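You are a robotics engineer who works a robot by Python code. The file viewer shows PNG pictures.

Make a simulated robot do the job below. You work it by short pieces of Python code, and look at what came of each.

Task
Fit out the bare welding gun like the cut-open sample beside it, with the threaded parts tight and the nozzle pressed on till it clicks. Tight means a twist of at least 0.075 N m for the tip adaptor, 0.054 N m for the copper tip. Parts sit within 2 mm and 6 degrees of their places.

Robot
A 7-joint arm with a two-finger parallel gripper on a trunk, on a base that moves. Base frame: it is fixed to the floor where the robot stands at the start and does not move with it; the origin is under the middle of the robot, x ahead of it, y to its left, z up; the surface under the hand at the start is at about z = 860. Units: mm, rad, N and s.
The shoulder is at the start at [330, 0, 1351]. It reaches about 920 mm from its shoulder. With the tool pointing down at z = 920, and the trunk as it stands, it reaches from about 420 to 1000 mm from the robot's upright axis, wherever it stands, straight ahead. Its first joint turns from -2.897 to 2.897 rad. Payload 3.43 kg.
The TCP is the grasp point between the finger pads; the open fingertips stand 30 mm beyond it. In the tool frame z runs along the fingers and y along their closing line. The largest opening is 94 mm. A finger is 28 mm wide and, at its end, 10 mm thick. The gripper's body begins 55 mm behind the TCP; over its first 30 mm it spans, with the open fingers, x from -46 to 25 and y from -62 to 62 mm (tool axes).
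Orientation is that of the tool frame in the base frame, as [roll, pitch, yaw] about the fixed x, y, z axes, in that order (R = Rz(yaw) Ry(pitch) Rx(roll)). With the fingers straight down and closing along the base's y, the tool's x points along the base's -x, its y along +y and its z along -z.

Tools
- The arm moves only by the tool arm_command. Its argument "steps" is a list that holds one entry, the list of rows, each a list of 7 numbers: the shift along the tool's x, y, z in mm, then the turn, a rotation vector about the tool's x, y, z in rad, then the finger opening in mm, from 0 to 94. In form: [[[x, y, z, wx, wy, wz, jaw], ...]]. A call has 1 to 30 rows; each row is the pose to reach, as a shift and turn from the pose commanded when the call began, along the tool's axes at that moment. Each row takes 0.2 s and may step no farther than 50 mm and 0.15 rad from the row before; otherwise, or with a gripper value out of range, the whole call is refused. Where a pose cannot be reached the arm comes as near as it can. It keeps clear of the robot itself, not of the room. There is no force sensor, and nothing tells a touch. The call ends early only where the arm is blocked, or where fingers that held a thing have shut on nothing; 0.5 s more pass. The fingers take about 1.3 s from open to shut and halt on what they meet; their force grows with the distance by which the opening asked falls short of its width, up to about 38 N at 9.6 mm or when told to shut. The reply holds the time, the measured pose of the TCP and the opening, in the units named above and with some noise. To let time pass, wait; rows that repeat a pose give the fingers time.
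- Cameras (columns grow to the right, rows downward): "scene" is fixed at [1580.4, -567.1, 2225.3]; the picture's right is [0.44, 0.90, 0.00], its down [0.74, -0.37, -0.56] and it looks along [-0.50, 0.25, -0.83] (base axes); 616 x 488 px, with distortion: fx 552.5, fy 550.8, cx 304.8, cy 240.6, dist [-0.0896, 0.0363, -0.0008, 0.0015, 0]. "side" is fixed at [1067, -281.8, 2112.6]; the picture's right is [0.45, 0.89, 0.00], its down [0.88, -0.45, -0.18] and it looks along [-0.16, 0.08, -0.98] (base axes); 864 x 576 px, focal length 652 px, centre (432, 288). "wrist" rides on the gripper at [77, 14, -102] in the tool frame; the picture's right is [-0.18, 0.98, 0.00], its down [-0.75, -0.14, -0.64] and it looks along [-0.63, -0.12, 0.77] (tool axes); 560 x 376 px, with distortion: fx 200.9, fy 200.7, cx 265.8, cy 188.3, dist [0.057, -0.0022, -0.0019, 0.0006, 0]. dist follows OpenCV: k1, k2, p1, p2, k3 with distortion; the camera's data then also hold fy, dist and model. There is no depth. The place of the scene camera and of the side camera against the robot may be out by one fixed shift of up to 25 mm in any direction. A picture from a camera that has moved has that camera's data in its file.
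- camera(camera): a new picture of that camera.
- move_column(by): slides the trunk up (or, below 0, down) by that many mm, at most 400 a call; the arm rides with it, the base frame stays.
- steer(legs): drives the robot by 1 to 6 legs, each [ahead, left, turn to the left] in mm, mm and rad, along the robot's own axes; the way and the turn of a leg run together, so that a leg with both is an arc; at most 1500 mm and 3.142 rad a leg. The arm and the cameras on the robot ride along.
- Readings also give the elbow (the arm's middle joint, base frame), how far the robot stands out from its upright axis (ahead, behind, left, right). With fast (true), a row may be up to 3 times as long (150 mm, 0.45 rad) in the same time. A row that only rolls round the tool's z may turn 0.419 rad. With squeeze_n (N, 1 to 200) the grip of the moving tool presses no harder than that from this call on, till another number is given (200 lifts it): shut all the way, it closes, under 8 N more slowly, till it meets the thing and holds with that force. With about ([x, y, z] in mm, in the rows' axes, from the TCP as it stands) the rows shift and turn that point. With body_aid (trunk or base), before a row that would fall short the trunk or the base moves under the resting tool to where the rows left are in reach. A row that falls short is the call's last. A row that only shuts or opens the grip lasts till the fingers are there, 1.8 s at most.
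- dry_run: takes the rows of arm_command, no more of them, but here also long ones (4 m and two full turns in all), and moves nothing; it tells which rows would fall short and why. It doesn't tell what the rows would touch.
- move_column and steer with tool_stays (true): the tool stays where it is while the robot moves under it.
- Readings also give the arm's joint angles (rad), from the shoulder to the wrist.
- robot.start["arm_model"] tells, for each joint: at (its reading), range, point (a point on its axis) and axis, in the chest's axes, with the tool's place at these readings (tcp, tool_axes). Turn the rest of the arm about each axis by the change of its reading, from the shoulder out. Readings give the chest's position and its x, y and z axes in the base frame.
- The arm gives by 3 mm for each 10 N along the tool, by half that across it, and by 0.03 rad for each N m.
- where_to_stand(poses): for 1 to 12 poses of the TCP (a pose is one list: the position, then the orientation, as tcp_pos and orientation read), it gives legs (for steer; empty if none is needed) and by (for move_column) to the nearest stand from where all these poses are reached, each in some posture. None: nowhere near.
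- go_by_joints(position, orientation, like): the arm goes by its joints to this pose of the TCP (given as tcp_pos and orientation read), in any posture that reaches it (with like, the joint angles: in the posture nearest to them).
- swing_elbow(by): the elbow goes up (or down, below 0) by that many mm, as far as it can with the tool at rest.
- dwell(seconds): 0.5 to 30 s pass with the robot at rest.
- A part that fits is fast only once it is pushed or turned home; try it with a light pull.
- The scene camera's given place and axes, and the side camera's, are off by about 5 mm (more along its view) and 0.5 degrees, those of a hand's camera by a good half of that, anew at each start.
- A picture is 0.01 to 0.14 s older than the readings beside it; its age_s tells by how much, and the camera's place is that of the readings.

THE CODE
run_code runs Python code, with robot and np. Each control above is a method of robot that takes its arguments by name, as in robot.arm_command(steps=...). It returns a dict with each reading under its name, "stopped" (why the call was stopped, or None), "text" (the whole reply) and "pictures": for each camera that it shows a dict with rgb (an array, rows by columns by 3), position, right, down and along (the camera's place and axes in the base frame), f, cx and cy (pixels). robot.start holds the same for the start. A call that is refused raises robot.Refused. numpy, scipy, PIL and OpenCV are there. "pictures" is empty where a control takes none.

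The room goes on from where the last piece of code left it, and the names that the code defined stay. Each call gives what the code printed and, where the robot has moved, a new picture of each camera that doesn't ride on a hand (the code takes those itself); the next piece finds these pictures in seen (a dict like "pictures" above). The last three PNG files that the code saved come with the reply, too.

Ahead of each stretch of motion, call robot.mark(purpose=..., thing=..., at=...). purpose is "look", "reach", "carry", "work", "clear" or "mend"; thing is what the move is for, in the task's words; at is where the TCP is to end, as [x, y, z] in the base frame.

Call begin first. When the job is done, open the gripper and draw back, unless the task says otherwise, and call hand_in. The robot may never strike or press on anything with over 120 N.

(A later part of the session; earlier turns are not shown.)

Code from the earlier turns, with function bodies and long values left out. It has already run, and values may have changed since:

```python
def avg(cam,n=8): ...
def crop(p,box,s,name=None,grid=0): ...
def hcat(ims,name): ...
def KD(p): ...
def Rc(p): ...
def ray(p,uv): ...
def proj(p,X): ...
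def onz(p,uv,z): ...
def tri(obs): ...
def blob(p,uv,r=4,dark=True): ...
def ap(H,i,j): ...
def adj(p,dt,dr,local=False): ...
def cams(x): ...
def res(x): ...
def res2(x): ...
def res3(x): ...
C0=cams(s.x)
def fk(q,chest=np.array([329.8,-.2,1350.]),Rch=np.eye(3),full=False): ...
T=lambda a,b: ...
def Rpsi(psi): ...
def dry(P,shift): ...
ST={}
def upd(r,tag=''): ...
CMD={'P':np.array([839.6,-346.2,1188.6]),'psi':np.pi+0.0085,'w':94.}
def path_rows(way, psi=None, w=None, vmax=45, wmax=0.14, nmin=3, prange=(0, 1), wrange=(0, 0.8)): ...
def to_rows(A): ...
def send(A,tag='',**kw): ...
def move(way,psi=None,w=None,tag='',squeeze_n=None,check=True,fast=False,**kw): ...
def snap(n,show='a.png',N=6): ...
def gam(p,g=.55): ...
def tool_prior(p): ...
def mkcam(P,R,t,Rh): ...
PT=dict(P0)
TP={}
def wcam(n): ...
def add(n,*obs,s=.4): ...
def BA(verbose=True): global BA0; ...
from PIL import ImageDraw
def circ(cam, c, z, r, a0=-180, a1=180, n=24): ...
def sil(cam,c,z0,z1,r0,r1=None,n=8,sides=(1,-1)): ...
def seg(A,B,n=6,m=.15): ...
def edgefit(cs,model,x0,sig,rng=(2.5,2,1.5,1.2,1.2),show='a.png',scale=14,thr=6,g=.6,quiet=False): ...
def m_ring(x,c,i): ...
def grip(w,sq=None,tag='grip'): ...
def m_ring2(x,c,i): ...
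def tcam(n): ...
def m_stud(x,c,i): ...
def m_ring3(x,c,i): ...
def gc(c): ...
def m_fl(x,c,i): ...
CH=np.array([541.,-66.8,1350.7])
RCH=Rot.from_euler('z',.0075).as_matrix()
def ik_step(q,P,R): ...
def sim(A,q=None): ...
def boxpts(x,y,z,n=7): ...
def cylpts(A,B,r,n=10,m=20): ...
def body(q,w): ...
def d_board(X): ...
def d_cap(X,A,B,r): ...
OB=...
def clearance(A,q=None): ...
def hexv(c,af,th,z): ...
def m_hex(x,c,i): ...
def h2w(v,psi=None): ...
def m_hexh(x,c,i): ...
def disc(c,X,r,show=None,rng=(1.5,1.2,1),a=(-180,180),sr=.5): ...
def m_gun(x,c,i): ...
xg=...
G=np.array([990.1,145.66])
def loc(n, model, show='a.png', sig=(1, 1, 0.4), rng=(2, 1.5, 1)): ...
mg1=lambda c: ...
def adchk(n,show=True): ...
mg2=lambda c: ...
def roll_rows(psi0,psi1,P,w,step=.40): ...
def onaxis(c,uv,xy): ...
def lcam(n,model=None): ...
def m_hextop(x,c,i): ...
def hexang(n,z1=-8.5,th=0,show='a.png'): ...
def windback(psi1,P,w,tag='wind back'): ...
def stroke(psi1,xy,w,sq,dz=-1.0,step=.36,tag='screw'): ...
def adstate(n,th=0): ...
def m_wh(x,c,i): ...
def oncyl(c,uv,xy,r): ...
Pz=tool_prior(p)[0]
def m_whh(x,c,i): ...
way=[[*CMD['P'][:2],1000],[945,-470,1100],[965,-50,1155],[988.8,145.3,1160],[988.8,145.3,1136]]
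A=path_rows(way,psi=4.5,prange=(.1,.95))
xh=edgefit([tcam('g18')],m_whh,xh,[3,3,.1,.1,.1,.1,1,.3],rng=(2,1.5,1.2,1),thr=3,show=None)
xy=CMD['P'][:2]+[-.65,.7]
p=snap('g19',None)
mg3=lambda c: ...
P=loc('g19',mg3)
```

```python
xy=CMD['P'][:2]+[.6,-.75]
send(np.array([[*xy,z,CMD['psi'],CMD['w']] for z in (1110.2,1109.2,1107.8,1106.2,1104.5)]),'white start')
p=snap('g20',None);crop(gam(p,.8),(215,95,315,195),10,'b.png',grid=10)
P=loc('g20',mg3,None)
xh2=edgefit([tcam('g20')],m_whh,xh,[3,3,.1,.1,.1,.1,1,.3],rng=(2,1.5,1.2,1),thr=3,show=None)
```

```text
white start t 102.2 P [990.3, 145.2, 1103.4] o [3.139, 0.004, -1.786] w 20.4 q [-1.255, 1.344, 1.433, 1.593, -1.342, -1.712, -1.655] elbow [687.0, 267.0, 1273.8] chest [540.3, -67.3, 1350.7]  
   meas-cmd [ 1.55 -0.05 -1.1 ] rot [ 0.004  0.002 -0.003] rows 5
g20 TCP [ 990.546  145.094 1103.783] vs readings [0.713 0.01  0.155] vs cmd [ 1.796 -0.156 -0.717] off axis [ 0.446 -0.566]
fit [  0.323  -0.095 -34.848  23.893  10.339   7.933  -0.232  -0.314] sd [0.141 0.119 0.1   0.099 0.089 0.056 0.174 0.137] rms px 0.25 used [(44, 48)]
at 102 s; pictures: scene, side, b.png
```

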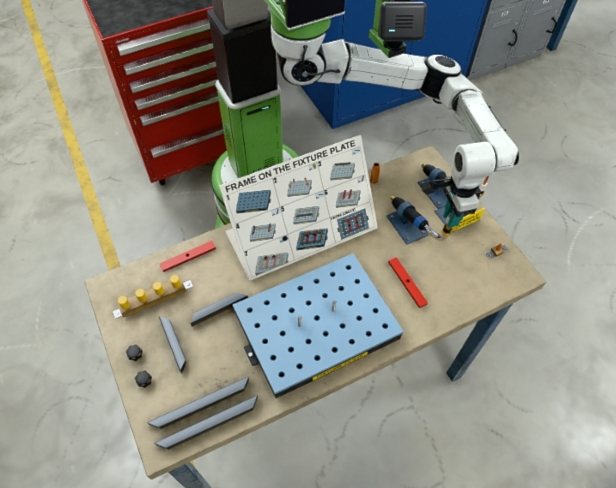

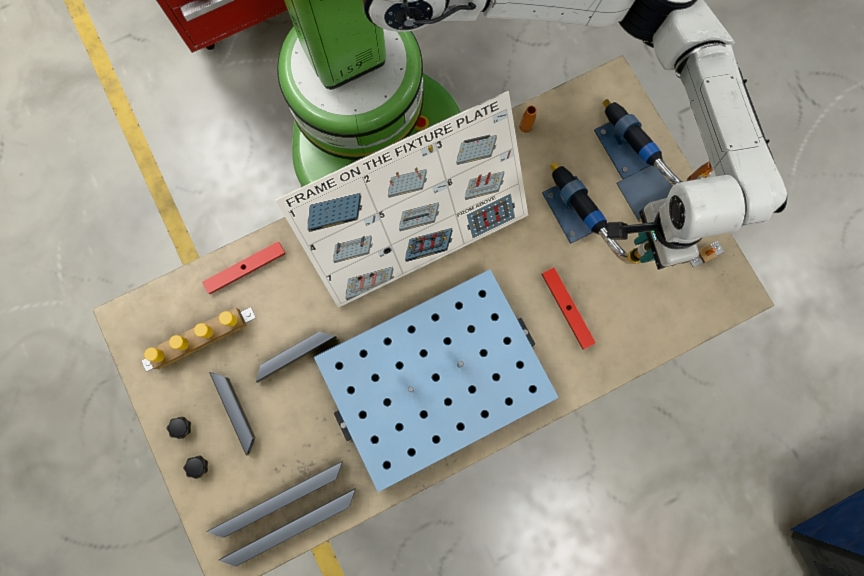

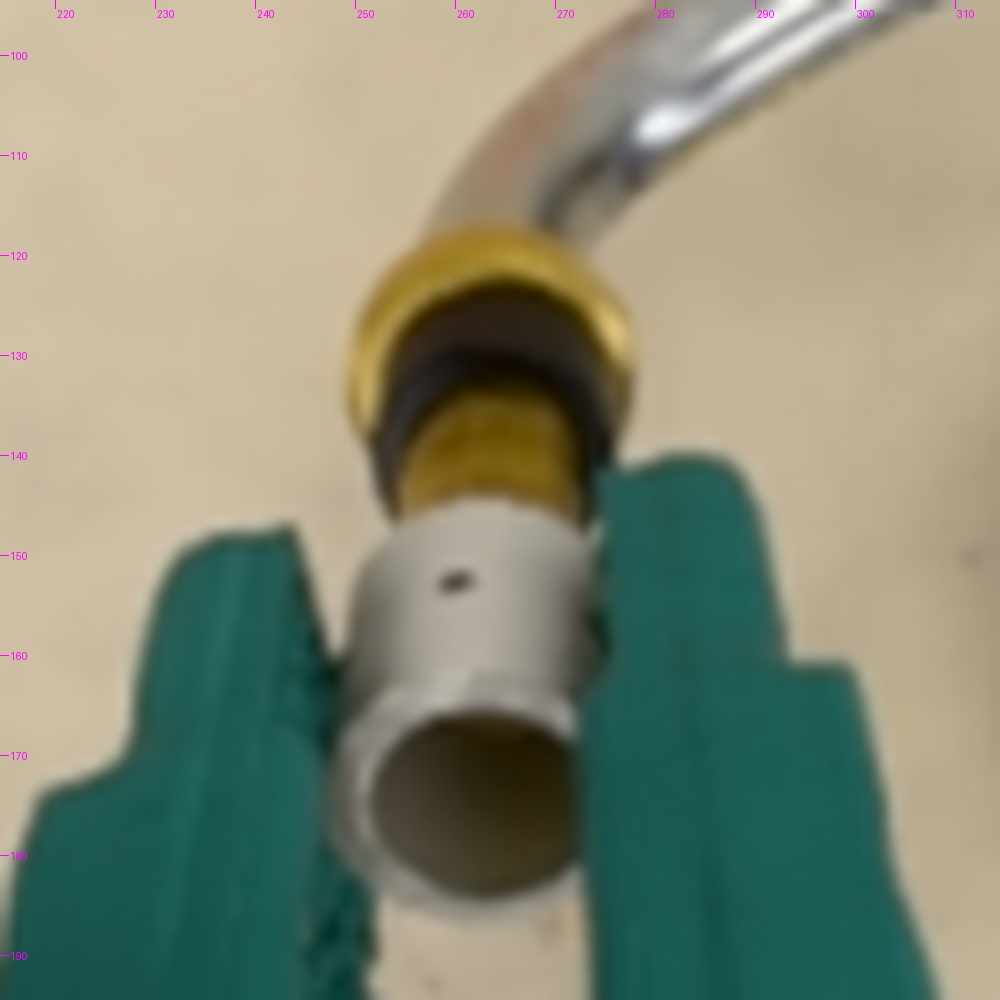

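```python
xy=CMD['P'][:2]+[-.3,.45]
send(np.array([[*xy,z,CMD['psi'],CMD['w']] for z in (1102.5,1098.5,1094,1089.5,1085,1081.5,1079,1077.3,1076.2)]),'white down')
p=snap('g21',None);crop(gam(p,.8),(215,105,315,205),10,'b.png',grid=10)
P=loc('g21',mg2,None)
xh2=edgefit([tcam('g21')],m_whh,xh,[3,3,.1,.1,.1,.1,1,.3],rng=(2,1.5,1.2,1),thr=3,show=None)
```

```text
white down t 104.1 P [990.3, 145.6, 1078.0] o [3.141, 0.004, -1.786] w 20.4 q [-1.262, 1.309, 1.47, 1.583, -1.307, -1.672, -1.642] elbow [683.8, 266.1, 1258.8] chest [539.8, -66.5, 1351.6]  
   meas-cmd [ 1.85 -0.1   1.8 ] rot [ 0.004 -0.    -0.003] rows 9
g21 TCP [ 990.09   145.498 1078.005] vs readings [ 0.142 -0.19   0.106] vs cmd [ 1.64  -0.202  1.805] off axis [-0.01  -0.162]
fit [  0.378  -0.14  -34.836  23.908  10.417   8.046  -0.063   0.27 ] sd [0.146 0.104 0.101 0.102 0.102 0.092 0.2   0.179] rms px 0.31 used [(33, 48)]
at 104 s; pictures: scene, side, b.png
```

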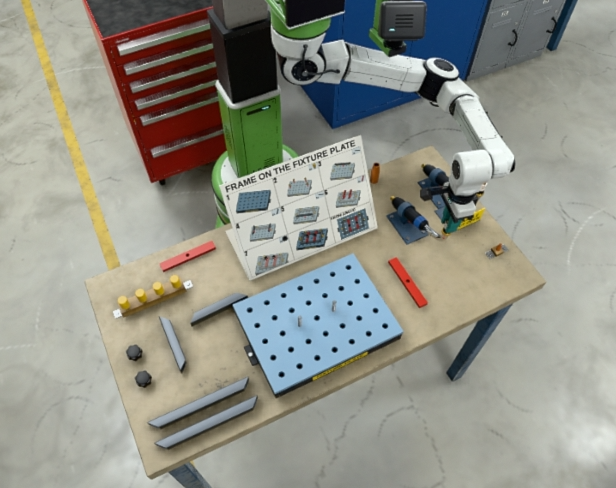

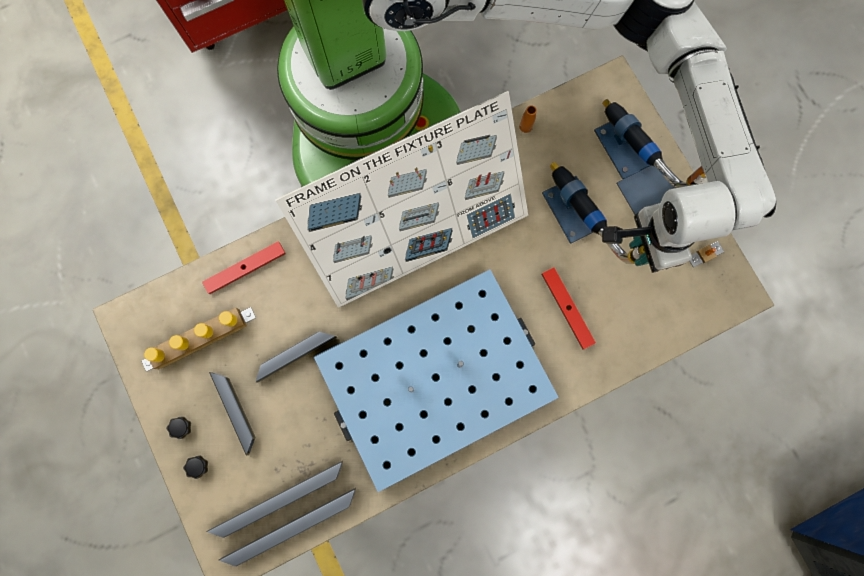

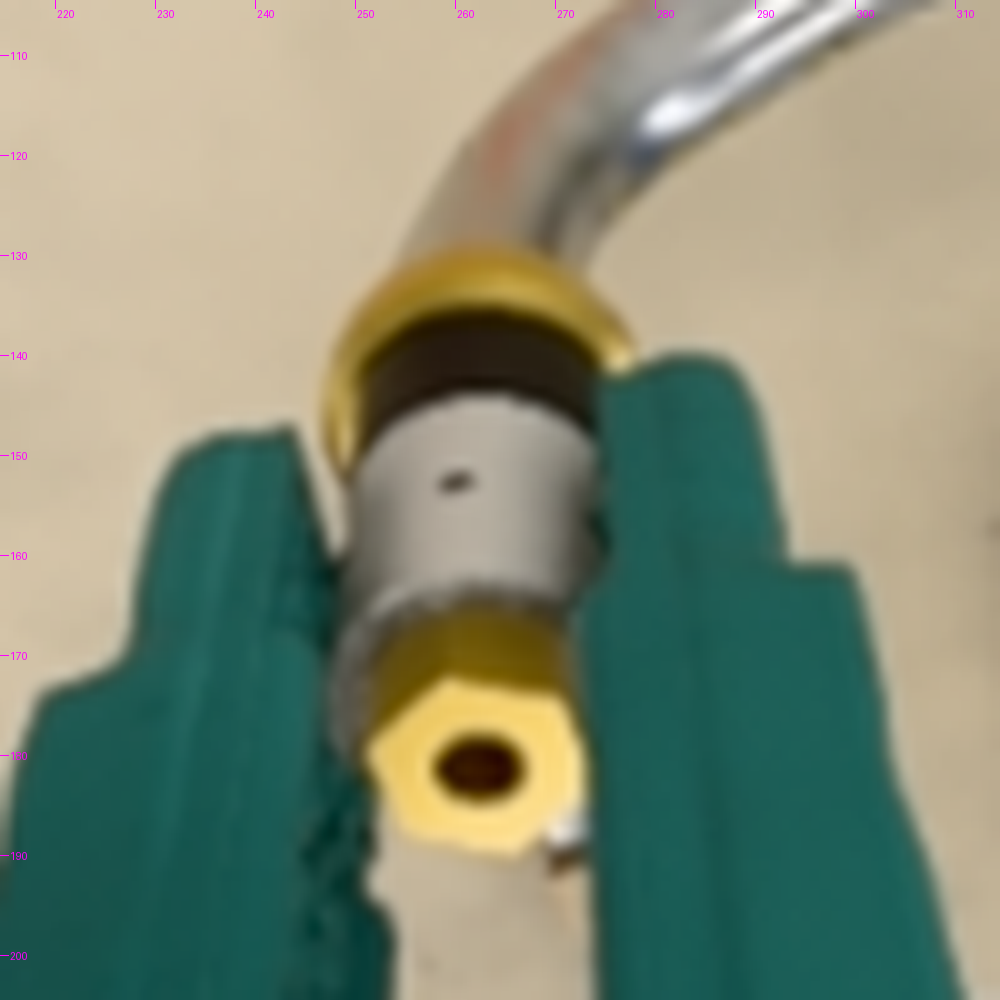

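```python
c=lcam('g21');u,x=disc(c,[*G,1073.6],3);print('adaptor top',onaxis(c,u,G))
x=edgefit([c],lambda x,c,i:np.concatenate([seg(*hexv(x,x[3],x[4],x[2])[j:j+2],5,.25) for j in range(6)]),[*G,1073.6,13.1,.556-.153],[1,1,.05,.5,.3],rng=(1.5,1.2,1),show=None);print('hex world angle',np.degrees(x[4]),'was',np.degrees(.556-.153))
robot.mark(purpose='clear',thing='white gas diffuser on the welding gun',at=[989,145,1125])
grip(34,None,'release')
way=[[*CMD['P'][:2],1115],[*CMD['P'][:2],1135],[1045,240,1130],[1040,335,1060],[1039,335,960]]
A=path_rows(way,psi=5.65,prange=(.2,1));clearance(A)
A=path_rows(way+[[1039,335,905]],psi=5.65,prange=(.2,1));clearance(A)
print(robot.dry_run(steps=[to_rows(A)])['text'])
```

```text
g21 TCP [ 990.09   145.498 1078.005] vs readings [ 0.142 -0.19   0.106] vs cmd [ 1.64  -0.202  1.805] off axis [-0.01  -0.162]
adaptor top [ 990.117  145.652 1073.479]
fit [ 990.149  145.679 1073.6     13.446    0.389] sd [0.062 0.072 0.05  0.087 0.032] rms px 0.22 used [(28, 30)]
hex world angle 22.276351476644844 was 23.09019914377218
release t 104.9 P [989.8, 146.4, 1076.3] o [3.139, 0.002, -1.786] w 34.4 q [-1.262, 1.307, 1.471, 1.581, -1.304, -1.67, -1.641] elbow [679.9, 263.3, 1258.8] chest [539.9, -66.5, 1351.4]  
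   meas-cmd [1.35 0.7  0.1 ] rot [ 0.003  0.002 -0.003] rows 1
13 rows; end q [-1.093  1.217  1.376  0.681 -1.199 -1.416 -2.083] elbow [ 732.54   228.962 1229.295] qmin [-1.265  1.217  1.372  0.681 -1.376 -1.735 -2.083] qmax [-1.093  1.401  1.464  1.601 -1.199 -1.416 -1.647]
[(('stud', 'fing'), (-1.6, 0))]
14 rows; end q [-1.015  1.159  1.368  0.501 -1.195 -1.306 -1.995] elbow [ 750.956  206.801 1209.488] qmin [-1.265  1.159  1.368  0.501 -1.377 -1.734 -1.995] qmax [-1.015  1.404  1.464  1.601 -1.195 -1.306 -1.598]
[(('stud', 'fing'), (-1.6, 0)), (('samp', 'fore'), (10.3, 13))]
every row is in reach
at 105 s; pictures: scene, side
```

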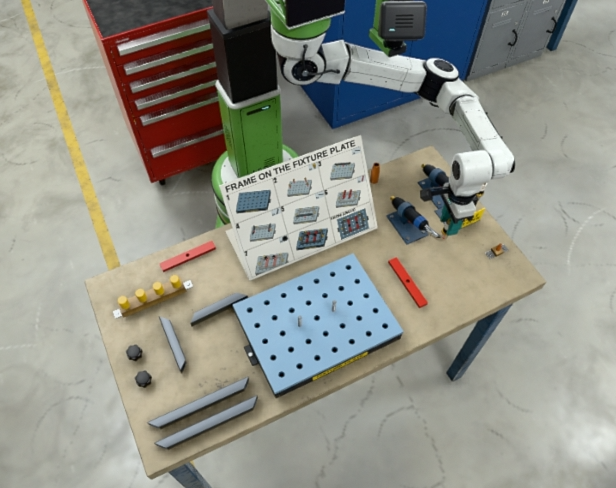

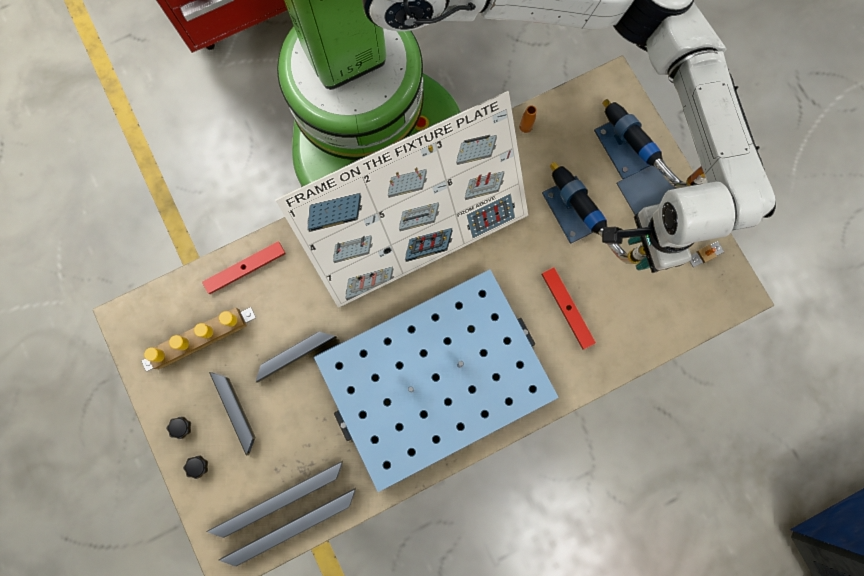

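```python
robot.mark(purpose='reach',thing='copper tip',at=[1040,336,905])
OB['stud']=lambda X:d_cap(X,[990,145.6,990],[990,145.6,1066],11)
way=[[*CMD['P'][:2],1120],[*CMD['P'][:2],1140],[1045,240,1135],[1040,335,1060],[1039,335,965]]
clearance(path_rows(way,psi=5.65,prange=(.2,1),vmax=10))
move(way,psi=5.65,w=28,wrange=(.5,.51),prange=(.2,1),vmax=40,tag='over tip')
p=snap('t1','b.png');crop(gam(p,.8),(225,105,305,185),11,'a.png',grid=10);print(tool_prior(p)[0])
clearance(path_rows([[1039,335,905]],vmax=10))
```

```text
53 rows; end q [-1.098  1.224  1.378  0.693 -1.203 -1.424 -2.09 ] elbow [ 731.428  230.588 1231.531] qmin [-1.266  1.224  1.369  0.693 -1.386 -1.746 -2.09 ] qmax [-1.098  1.409  1.47   1.602 -1.203 -1.424 -1.645]
[(('stud', 'fing'), (-9.4, 7))]
over tip t 108.2 P [1038.2, 335.1, 966.2] o [3.139, 0.005, -0.635] w 28.0 q [-1.093, 1.222, 1.365, 0.689, -1.189, -1.433, -2.087] elbow [730.5, 230.1, 1233.5] chest [540.5, -67.0, 1351.4]  
   meas-cmd [-0.8  0.1  1.2] rot [ 0.001  0.006 -0.002] rows 14
[1039.343  334.877  966.65 ]
9 rows; end q [-1.015  1.155  1.351  0.502 -1.179 -1.31  -1.994] elbow [ 750.736  206.537 1208.653] qmin [-1.095  1.155  1.351  0.502 -1.189 -1.425 -2.086] qmax [-1.015  1.217  1.364  0.69  -1.178 -1.31  -1.994]
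[(('samp', 'fore'), (9.9, 8))]
at 108 s; pictures: scene, side, b.png, a.png
```

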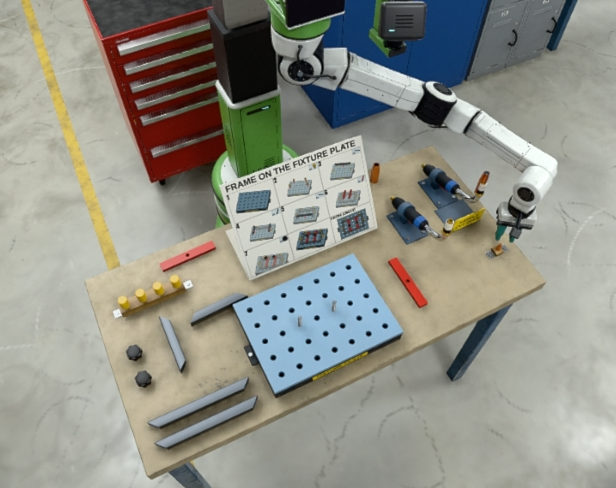

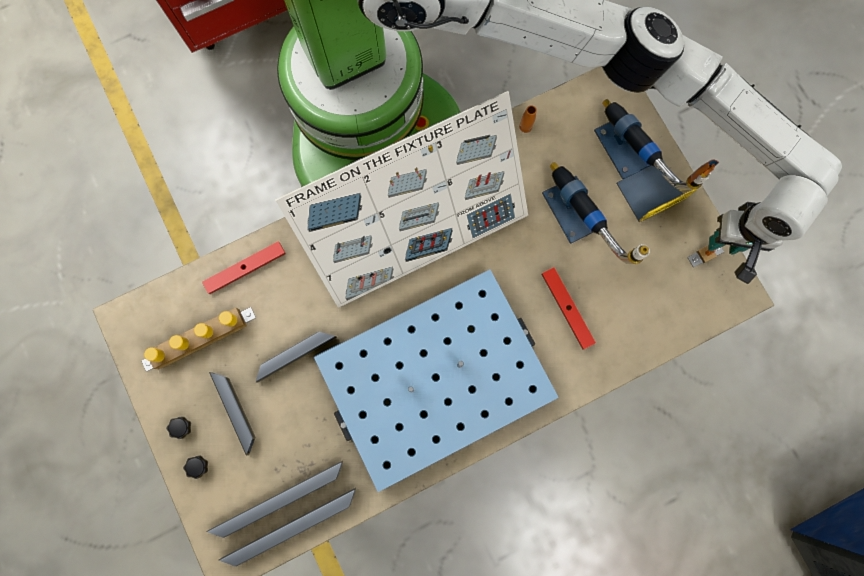

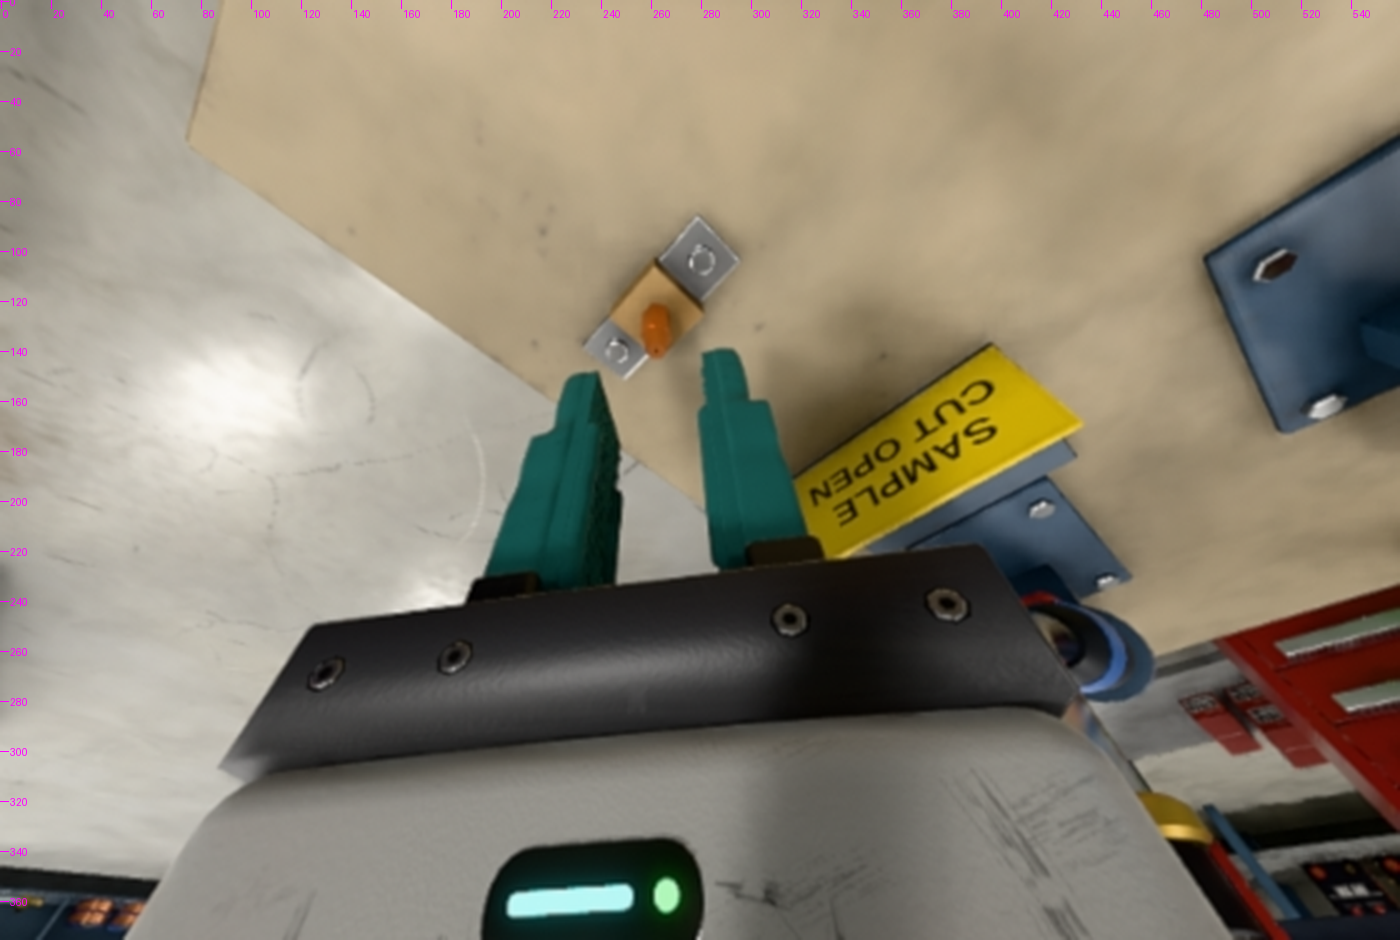

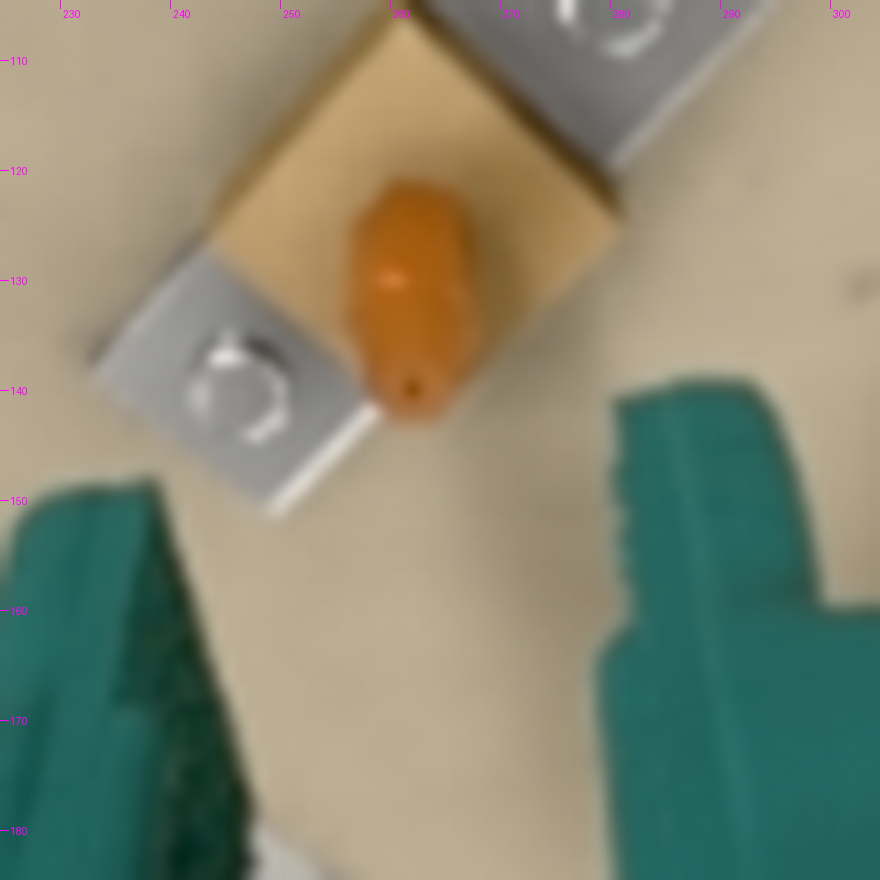

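```python
c=wcam('t1');add('tip',('t1',(262.05,139.8)),s=.15);add('bolt3',('t1',(416.3,203)),s=.5)
BA(False);print(PT['tip'],TP['t1'][0]-CMD['P']);c=wcam('t1')
def m_tip(x,c,i):
    cx,cy,z0,af,th,z1,rt=x;B=hexv(x,af,th,z0);V=hexv(x,af,th,z0+20)
    return np.concatenate([seg(B[5],B[0],4,.25),seg(B[0],B[1],4,.25),seg(B[1],V[1],5),seg(B[4]+[0,0,3],V[4],5),circ(c,x,z1,rt,110,250,8)])
for th in(-.2,0,.2):xt=edgefit([c],m_tip,[*PT['tip'][:2],870.4,10,5.65+th,PT['tip'][2],3],[.2,.2,1,1,.2,.3,.5],rng=(1.5,1.2,1),thr=3,show='a.png' if th==0 else None)
sd=avg('side',3);sc=avg('scene',3)
q=np.array(ST['r']['joint angles']);X=body(q,28)['fore'];ims=[]
for im,c,sca in((sd,C0['side'],4),(sc,C0['scene'],6)):
    u=proj(c,X);b=[int(u[:,0].min()-10),int(u[:,1].min()-10),int(u[:,0].max()+15),int(u[:,1].max()+20)];I=crop(im,b,sca);d=ImageDraw.Draw(I)
    for v in u:x,y=(v-b[:2]+.5)*sca;d.ellipse([x-1,y-1,x+1,y+1],fill=(255,0,0))
    ims.append(I)
hcat(ims,'b.png')
```

```text
cost 53.043219455371194 {'pri': 0.65, 'pose': 0.54, '0': 0.35, 'a': 0.39, 'ad1': 0.23, 'g1': 0.51, 'g10': 0.41, 'g2': 0.2, 'g3': 0.52, 'g4': 0.24, 'g5': 0.45, 'g6': 0.87, 'ring1': 0.29, 'ring2': 0.24, 'ring3': 0.4, 't1': 0.14, 'w1': 0.18, 'side': 0.36, 'scene': 0.33, 'fing': 0.93, 'pl': 0.11}
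he t [ 79.304  16.704 -99.727] sd [0.169 0.638 0.851] rot [-0.56   2.469  2.955] [0.881 0.813 0.802] finger [-0.294  0.899 -0.232]
[1039.642  335.816  901.078] [ 0.821 -0.355  1.383]
fit [1039.705  335.83   871.342    9.831    5.73   900.966    3.31 ] sd [0.137 0.146 0.595 0.273 0.085 0.308 0.178] rms px 0.18 used [(25, 26)]
fit [1039.713  335.834  871.329    9.8      5.745  900.965    3.308] sd [0.138 0.147 0.594 0.263 0.08  0.309 0.178] rms px 0.17 used [(25, 26)]
fit [1039.716  335.838  871.259    9.741    5.774  900.97     3.307] sd [0.138 0.147 0.582 0.252 0.079 0.306 0.178] rms px 0.17 used [(25, 26)]
at 108 s; pictures: a.png, b.png
```

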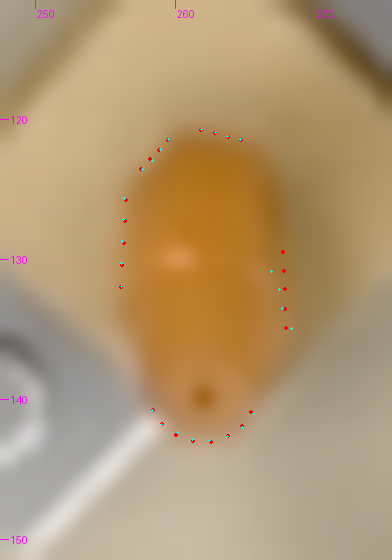

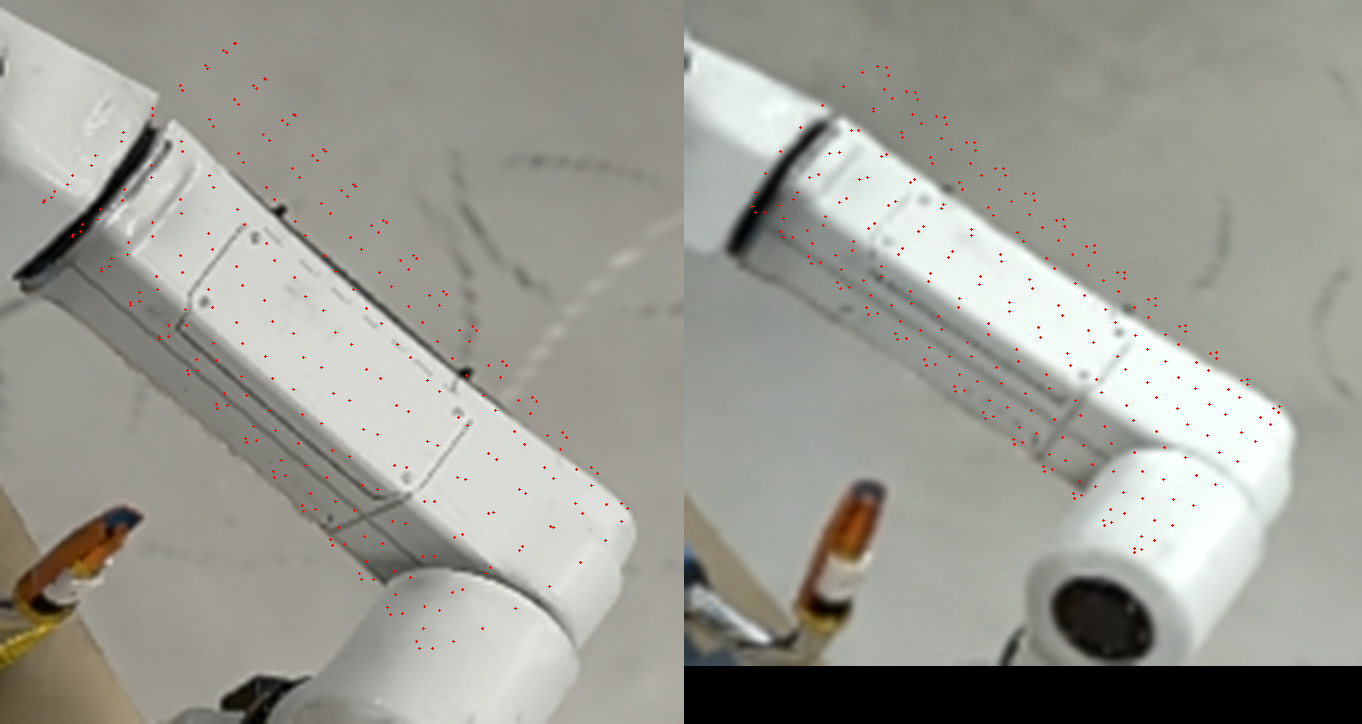

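```python
def foregap(q):
    p,R,pts,ax=fk(q,CH,RCH,True);A=pts[5]-ax[5]*65;B=pts[4];d=(B-A)/np.linalg.norm(B-A);u=np.cross(d,ax[5]);u/=np.linalg.norm(u);v=np.cross(u,d)
    g=boxpts((0,1),(-38,38),(-32,32),25);X=A+g[:,:1]*(B-A)+g[:,1:2]*u+g[:,2:]*v
    return np.hypot(np.maximum(0,np.hypot(X[:,0]-919.8,X[:,1]-306.8)-10),np.maximum(0,X[:,2]-1106)).min()
q=np.array(ST['r']['joint angles'])
for k in range(8):
    Q=sim(path_rows([[1039,336,904]],vmax=10),q);print(fk(q,CH,RCH,True)[2][3],round(foregap(q),1),'at grasp',round(foregap(Q[-1]),1))
    for j in range(4):
        p_,r_,pts,ax=fk(q,CH,RCH,True);J=np.r_[np.cross(ax,(p_-pts)/1000).T,ax.T];n=np.linalg.svd(J)[2][-1];n*=np.sign(n[2]);q=ik_step(q+.07*n,CMD['P'],Rpsi(CMD['psi']))
```

```text
[ 732.677  229.727 1231.393] 42.6 at grasp 0.0
[ 733.752  234.575 1246.152] 48.7 at grasp 0.0
[ 737.336  237.262 1261.729] 55.2 at grasp 3.9
[ 741.939  238.358 1277.045] 61.0 at grasp 9.3
[ 747.531  237.892 1292.084] 66.1 at grasp 13.1
[ 754.136  235.82  1306.804] 70.3 at grasp 17.4
[ 761.803  232.04  1321.085] 73.7 at grasp 22.0
[ 770.572  226.423 1334.703] 76.1 at grasp 25.0
at 108 s; pictures: none, as the robot has not moved
```

```python
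for k in range(8):
    Q=sim(path_rows([[1039,336,906]],vmax=10),q);print(fk(q,CH,RCH,True)[2][3],round(foregap(q),1),'at grasp',round(foregap(Q[-1]),1),q)
    for j in range(4):
        p_,r_,pts,ax=fk(q,CH,RCH,True);J=np.r_[np.cross(ax,(p_-pts)/1000).T,ax.T];n=np.linalg.svd(J)[2][-1];n*=np.sign(n[2]);q=ik_step(q+.07*n,CMD['P'],Rpsi(CMD['psi']))
```

```text
[ 780.439  218.854 1347.325] 77.2 at grasp 29.6 [-0.898  1.656  2.804  0.807 -2.707 -0.902 -1.913]
[ 791.343  209.259 1358.537] 76.6 at grasp 30.8 [-0.844  1.69   2.962  0.852 -2.905 -0.855 -1.836]
[ 803.166  197.614 1367.87 ] 74.3 at grasp 30.4 [-0.784  1.716  3.114  0.9   -3.103 -0.817 -1.747]
[ 815.751  183.933 1374.818] 70.2 at grasp 28.4 [-0.72   1.734  3.258  0.95  -3.303 -0.792 -1.648]
[ 828.917  168.243 1378.82 ] 64.7 at grasp 23.8 [-0.651  1.743  3.398  1.    -3.504 -0.782 -1.542]
[ 842.422  150.588 1379.199] 58.1 at grasp 18.1 [-0.578  1.739  3.536  1.047 -3.704 -0.79  -1.435]
[ 855.871  131.128 1375.112] 51.1 at grasp 11.1 [-0.502  1.722  3.676  1.088 -3.903 -0.818 -1.333]
[ 868.561  110.354 1365.621] 45.5 at grasp 5.8 [-0.424  1.688  3.822  1.122 -4.098 -0.87  -1.242]
at 108 s; pictures: none, as the robot has not moved
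```

```python
r=robot.swing_elbow(by=85);upd(r,'elbow');print(ST['P']-CMD['P'])
q=np.array(r['joint angles']);print(foregap(q),foregap(sim(path_rows([[1039,336,906]],vmax=10),q)[-1]))
move([[1039.2,336.0,932]],psi=5.74,vmax=16,tag='down')
q=np.array(ST['r']['joint angles']);print(foregap(q),foregap(sim(path_rows([[1039,336,905]],vmax=10),q)[-1]))
p=snap('t2',None);Pz=tool_prior(p)[0];print(Pz)
xh=edgefit([tcam('t2')],m_tip,[0,0,871.1-Pz[2],9.8,0,901-Pz[2],3.3],[3,3,.3,1,.2,.3,.5],rng=(3,2,1.5,1.2,1),thr=3)
```

```text
elbow t 109.8 P [1038.4, 335.3, 965.9] o [3.139, 0.005, -0.635] w 28.0 q [-1.04, 1.48, 2.162, 0.689, -1.988, -1.136, -2.082] elbow [751.2, 235.4, 1295.8] chest [540.6, -67.0, 1351.6]  
[-0.6  0.3  0.9]
68.88107573950967 16.00364812843768
down t 111.0 P [1040.7, 335.1, 932.9] o [3.136, 0.0, -0.542] w 28.0 q [-1.009, 1.401, 2.15, 0.583, -1.981, -1.121, -2.121] elbow [758.7, 224.6, 1269.7] chest [540.6, -67.1, 1351.6]  
   meas-cmd [ 1.5 -0.9  0.9] rot [-0.005  0.003  0.001] rows 3
39.12214649004548 14.778598738969299
[1040.251  335.215  933.442]
fit [ -0.527   0.319 -62.365   9.613   0.009 -32.411   3.361] sd [0.231 0.101 0.286 0.327 0.078 0.279 0.201] rms px 0.22 used [(26, 26)]
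at 111 s; pictures: scene, side, a.png
```

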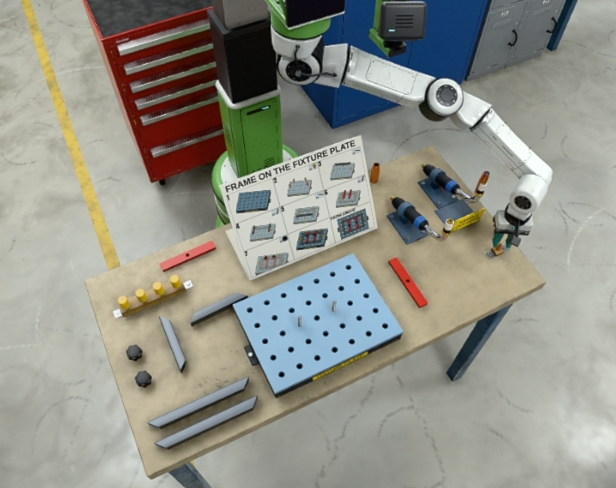

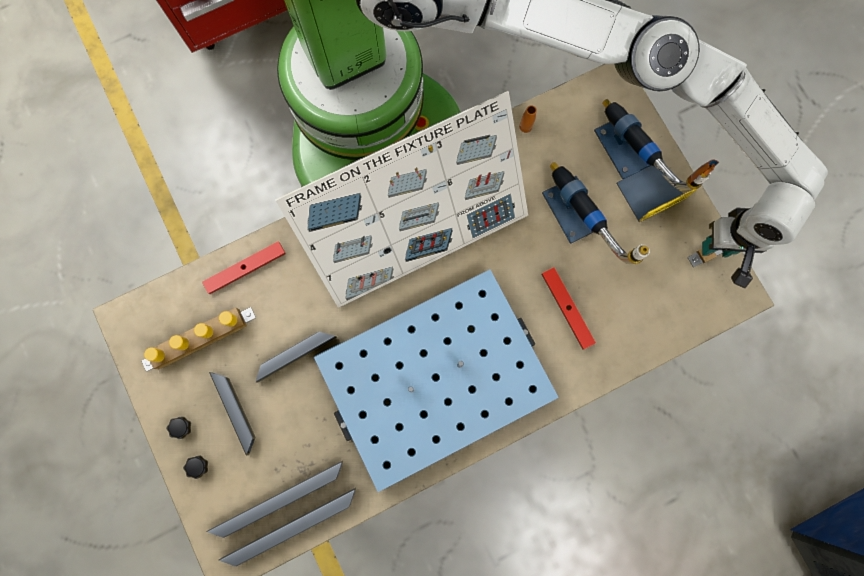

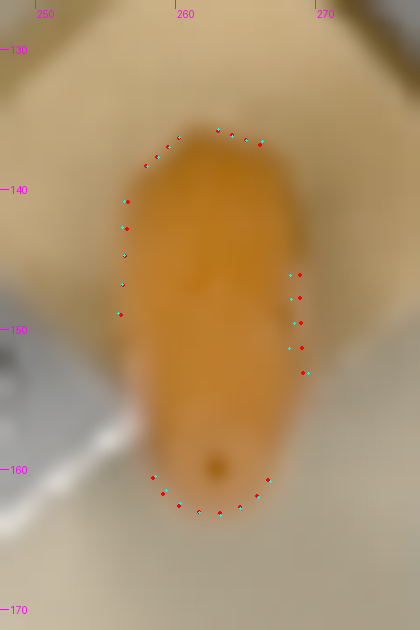

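```python
P=CMD['P']+h2w(xh[:2])
move([[*P[:2],920],[*P[:2],905.3]],w=21,wrange=(0,.01),vmax=10,tag='at tip')
q=np.array(ST['r']['joint angles']);print(foregap(q))
p=snap('t3',None);Pz=tool_prior(p)[0];print(Pz)
xh=edgefit([tcam('t3')],m_tip,[0,0,871.1-Pz[2],9.8,0,901-Pz[2],3.3],[3,3,.3,1,.2,.3,.5],rng=(3,2,1.5,1.2,1),thr=3)
u=blob(p,proj(tcam('t3'),[*xh[:2],xh[5]]),2);print(u,onz(tcam('t3'),u,901.05-Pz[2]))
```

```text
at tip t 112.1 P [1039.9, 335.2, 907.0] o [3.141, 0.001, -0.543] w 21.2 q [-0.976, 1.339, 2.138, 0.492, -1.974, -1.103, -2.079] elbow [762.7, 210.7, 1247.0] chest [540.6, -67.1, 1351.6]  
   meas-cmd [ 0.987 -1.345  1.7  ] rot [0.    0.001 0.   ] rows 4
16.01563687809612
[1039.782  335.475  906.978]
fit [ -0.283   0.099 -35.943   9.746   0.038  -5.891   3.368] sd [0.272 0.09  0.295 0.334 0.11  0.29  0.227] rms px 0.23 used [(26, 26)]
[262.564 180.704] [-0.63   0.086 -5.928]
at 112 s; pictures: scene, side, a.png
```

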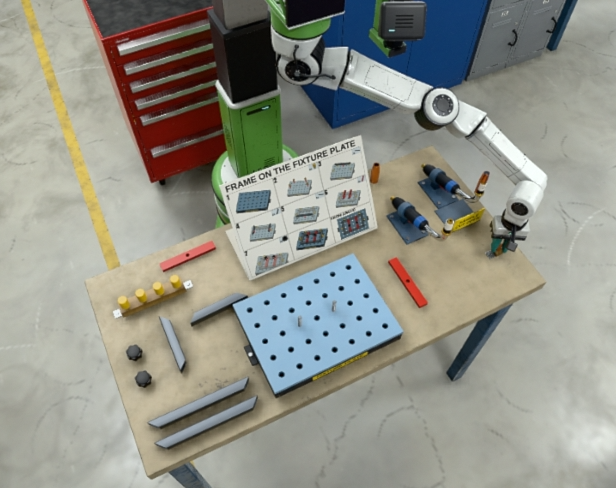

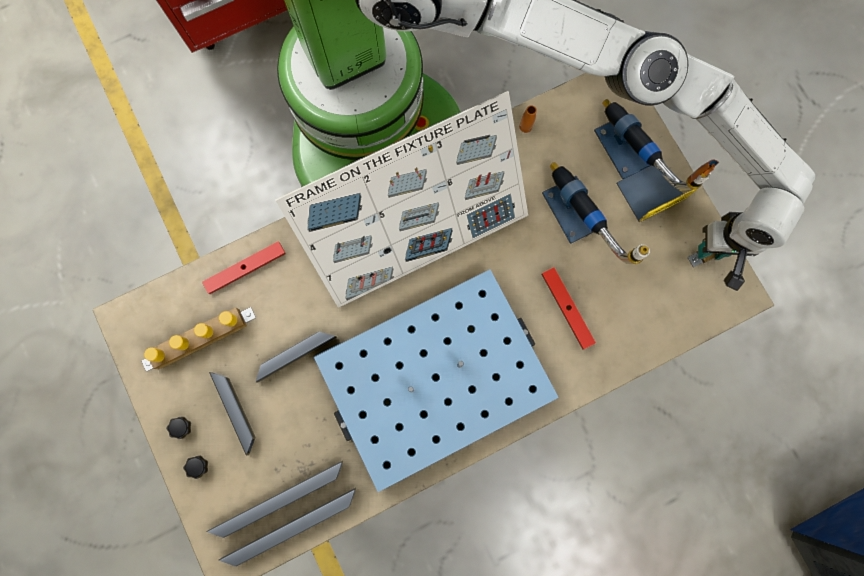

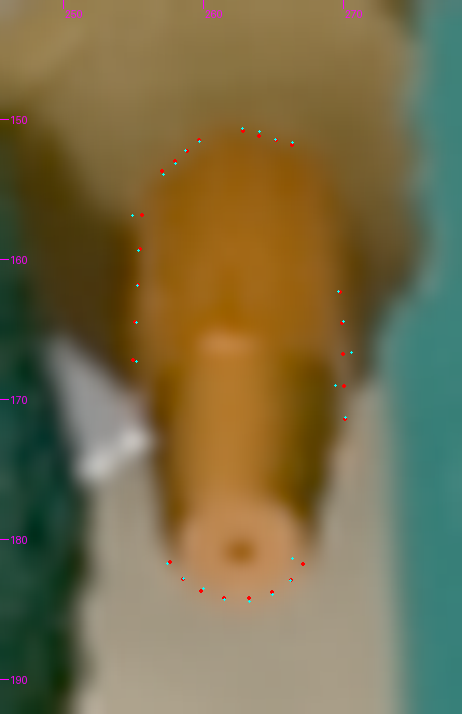

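```python
grip(6,7.5,'grip tip')
p=snap('t4',None);crop(gam(p,.7),(225,125,305,205),11,'a.png',grid=10);print(tool_prior(p)[0])
u=blob(p,(262.5,180.7),2);print(u,onz(tcam('t4'),u,-5.9))
```

```text
grip tip t 114.1 P [1040.1, 336.3, 906.1] o [3.141, 0.001, -0.543] w 9.3 q [-0.974, 1.337, 2.136, 0.489, -1.974, -1.105, -2.079] elbow [765.6, 207.5, 1247.7] chest [540.6, -67.1, 1351.6]  
   meas-cmd [ 1.187 -0.245  0.8  ] rot [0.    0.001 0.   ] rows 1
[1040.985  335.95   906.192]
[256.972 177.965] [ 2.306  3.244 -5.9  ]
at 114 s; pictures: scene, side, a.png
```

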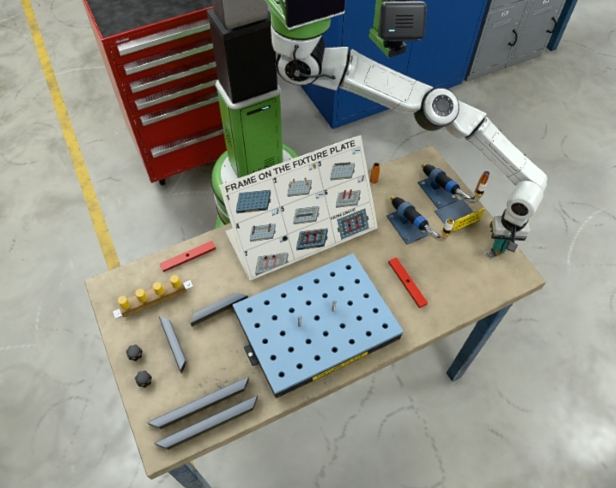

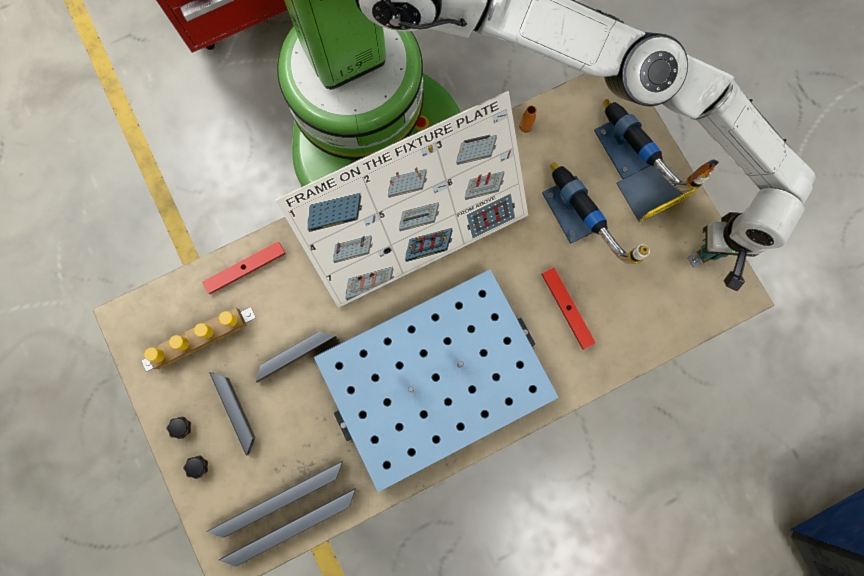

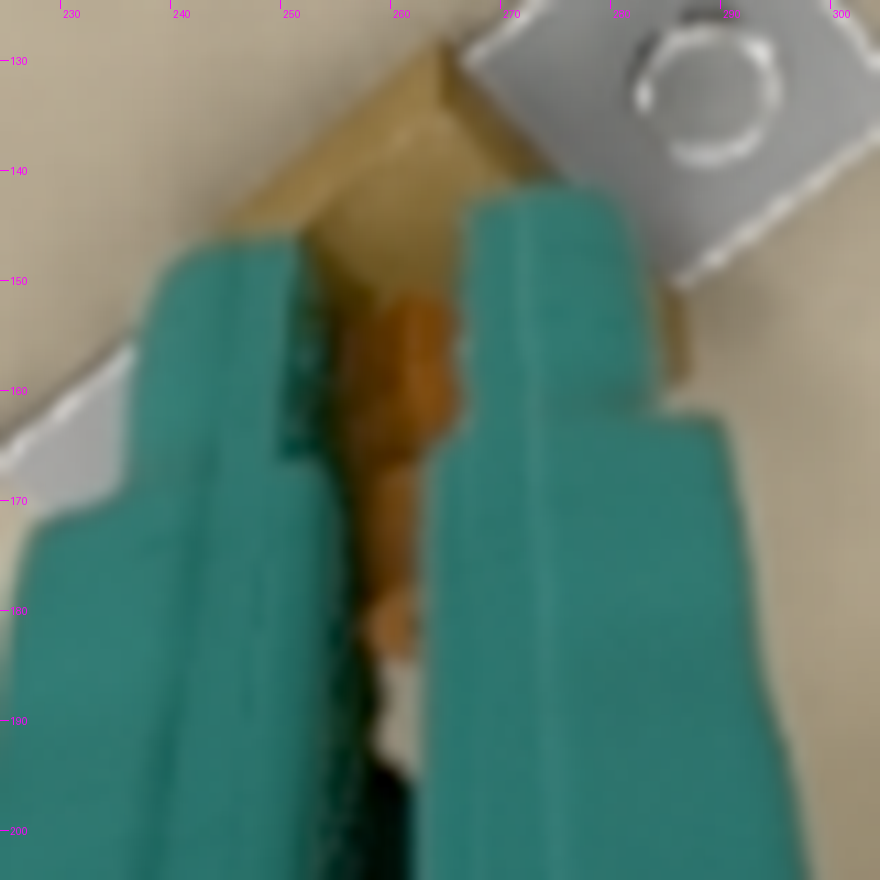

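```python
robot.mark(purpose='carry',thing='copper tip',at=[990,145.6,1112])
P0_=CMD['P'].copy();A0=np.array([[*P0_[:2],P0_[2]+dz,CMD['psi'],6] for dz in(2,6,12,20)])
sv=dict(CMD);CMD['P']=A0[-1,:3].copy()
tgt=np.array([988.8,145.4,0])-h2w([-.6,0],5.7)
A=path_rows([[*P0_[:2],1050],[1040,250,1155],[*tgt[:2],1160],[*tgt[:2],1136]],psi=5.7,prange=(.2,.9),vmax=42);CMD.update(sv)
A=np.r_[A0,A];clearance(A);print([round(foregap(q)) for q in sim(A)]);print(robot.dry_run(steps=[to_rows(A)])['text'])
send(A,'tip over gun')
p=snap('g22',None);crop(gam(p,.7),(220,95,310,195),10,'b.png',grid=10)
mg4=lambda c:np.concatenate([circ(c,xg,xg[2],xg[3],-75,75,20),circ(c,G,1073.5,3.0,n=16)])
P=loc('g22',mg4)
```

```text
17 rows; end q [-1.189  1.926  2.013  1.611 -1.944 -1.143 -2.81 ] elbow [ 701.314  249.866 1465.071] qmin [-1.198  1.342  1.995  0.502 -2.    -1.259 -2.81 ] qmax [-0.983  1.94   2.138  1.611 -1.944 -1.104 -2.081]
[(('samp', 'fore'), (26.4, 0)), (('stud', 'fing'), (29.0, 16))]
[16, 20, 25, 32, 37, 51, 73, 104, 138, 171, 200, 222, 234, 235, 233, 225, 220]
every row is in reach
tip over gun t 119.0 P [990.7, 145.6, 1137.8] o [3.14, -0.001, -0.586] w 9.3 q [-1.25, 1.389, 1.393, 1.597, -1.393, -1.751, -2.862] elbow [689.6, 272.2, 1288.7] chest [541.1, -66.4, 1350.4]  
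   meas-cmd [1.399 0.53  1.8  ] rot [-0.002  0.    -0.003] rows 17
g22 TCP [ 990.806  144.773 1137.641] vs readings [ 0.496 -1.005 -0.449] vs cmd [ 1.506 -0.297  1.641] off axis [ 0.706 -0.887]
at 119 s; pictures: scene, side, b.png, a.png
```

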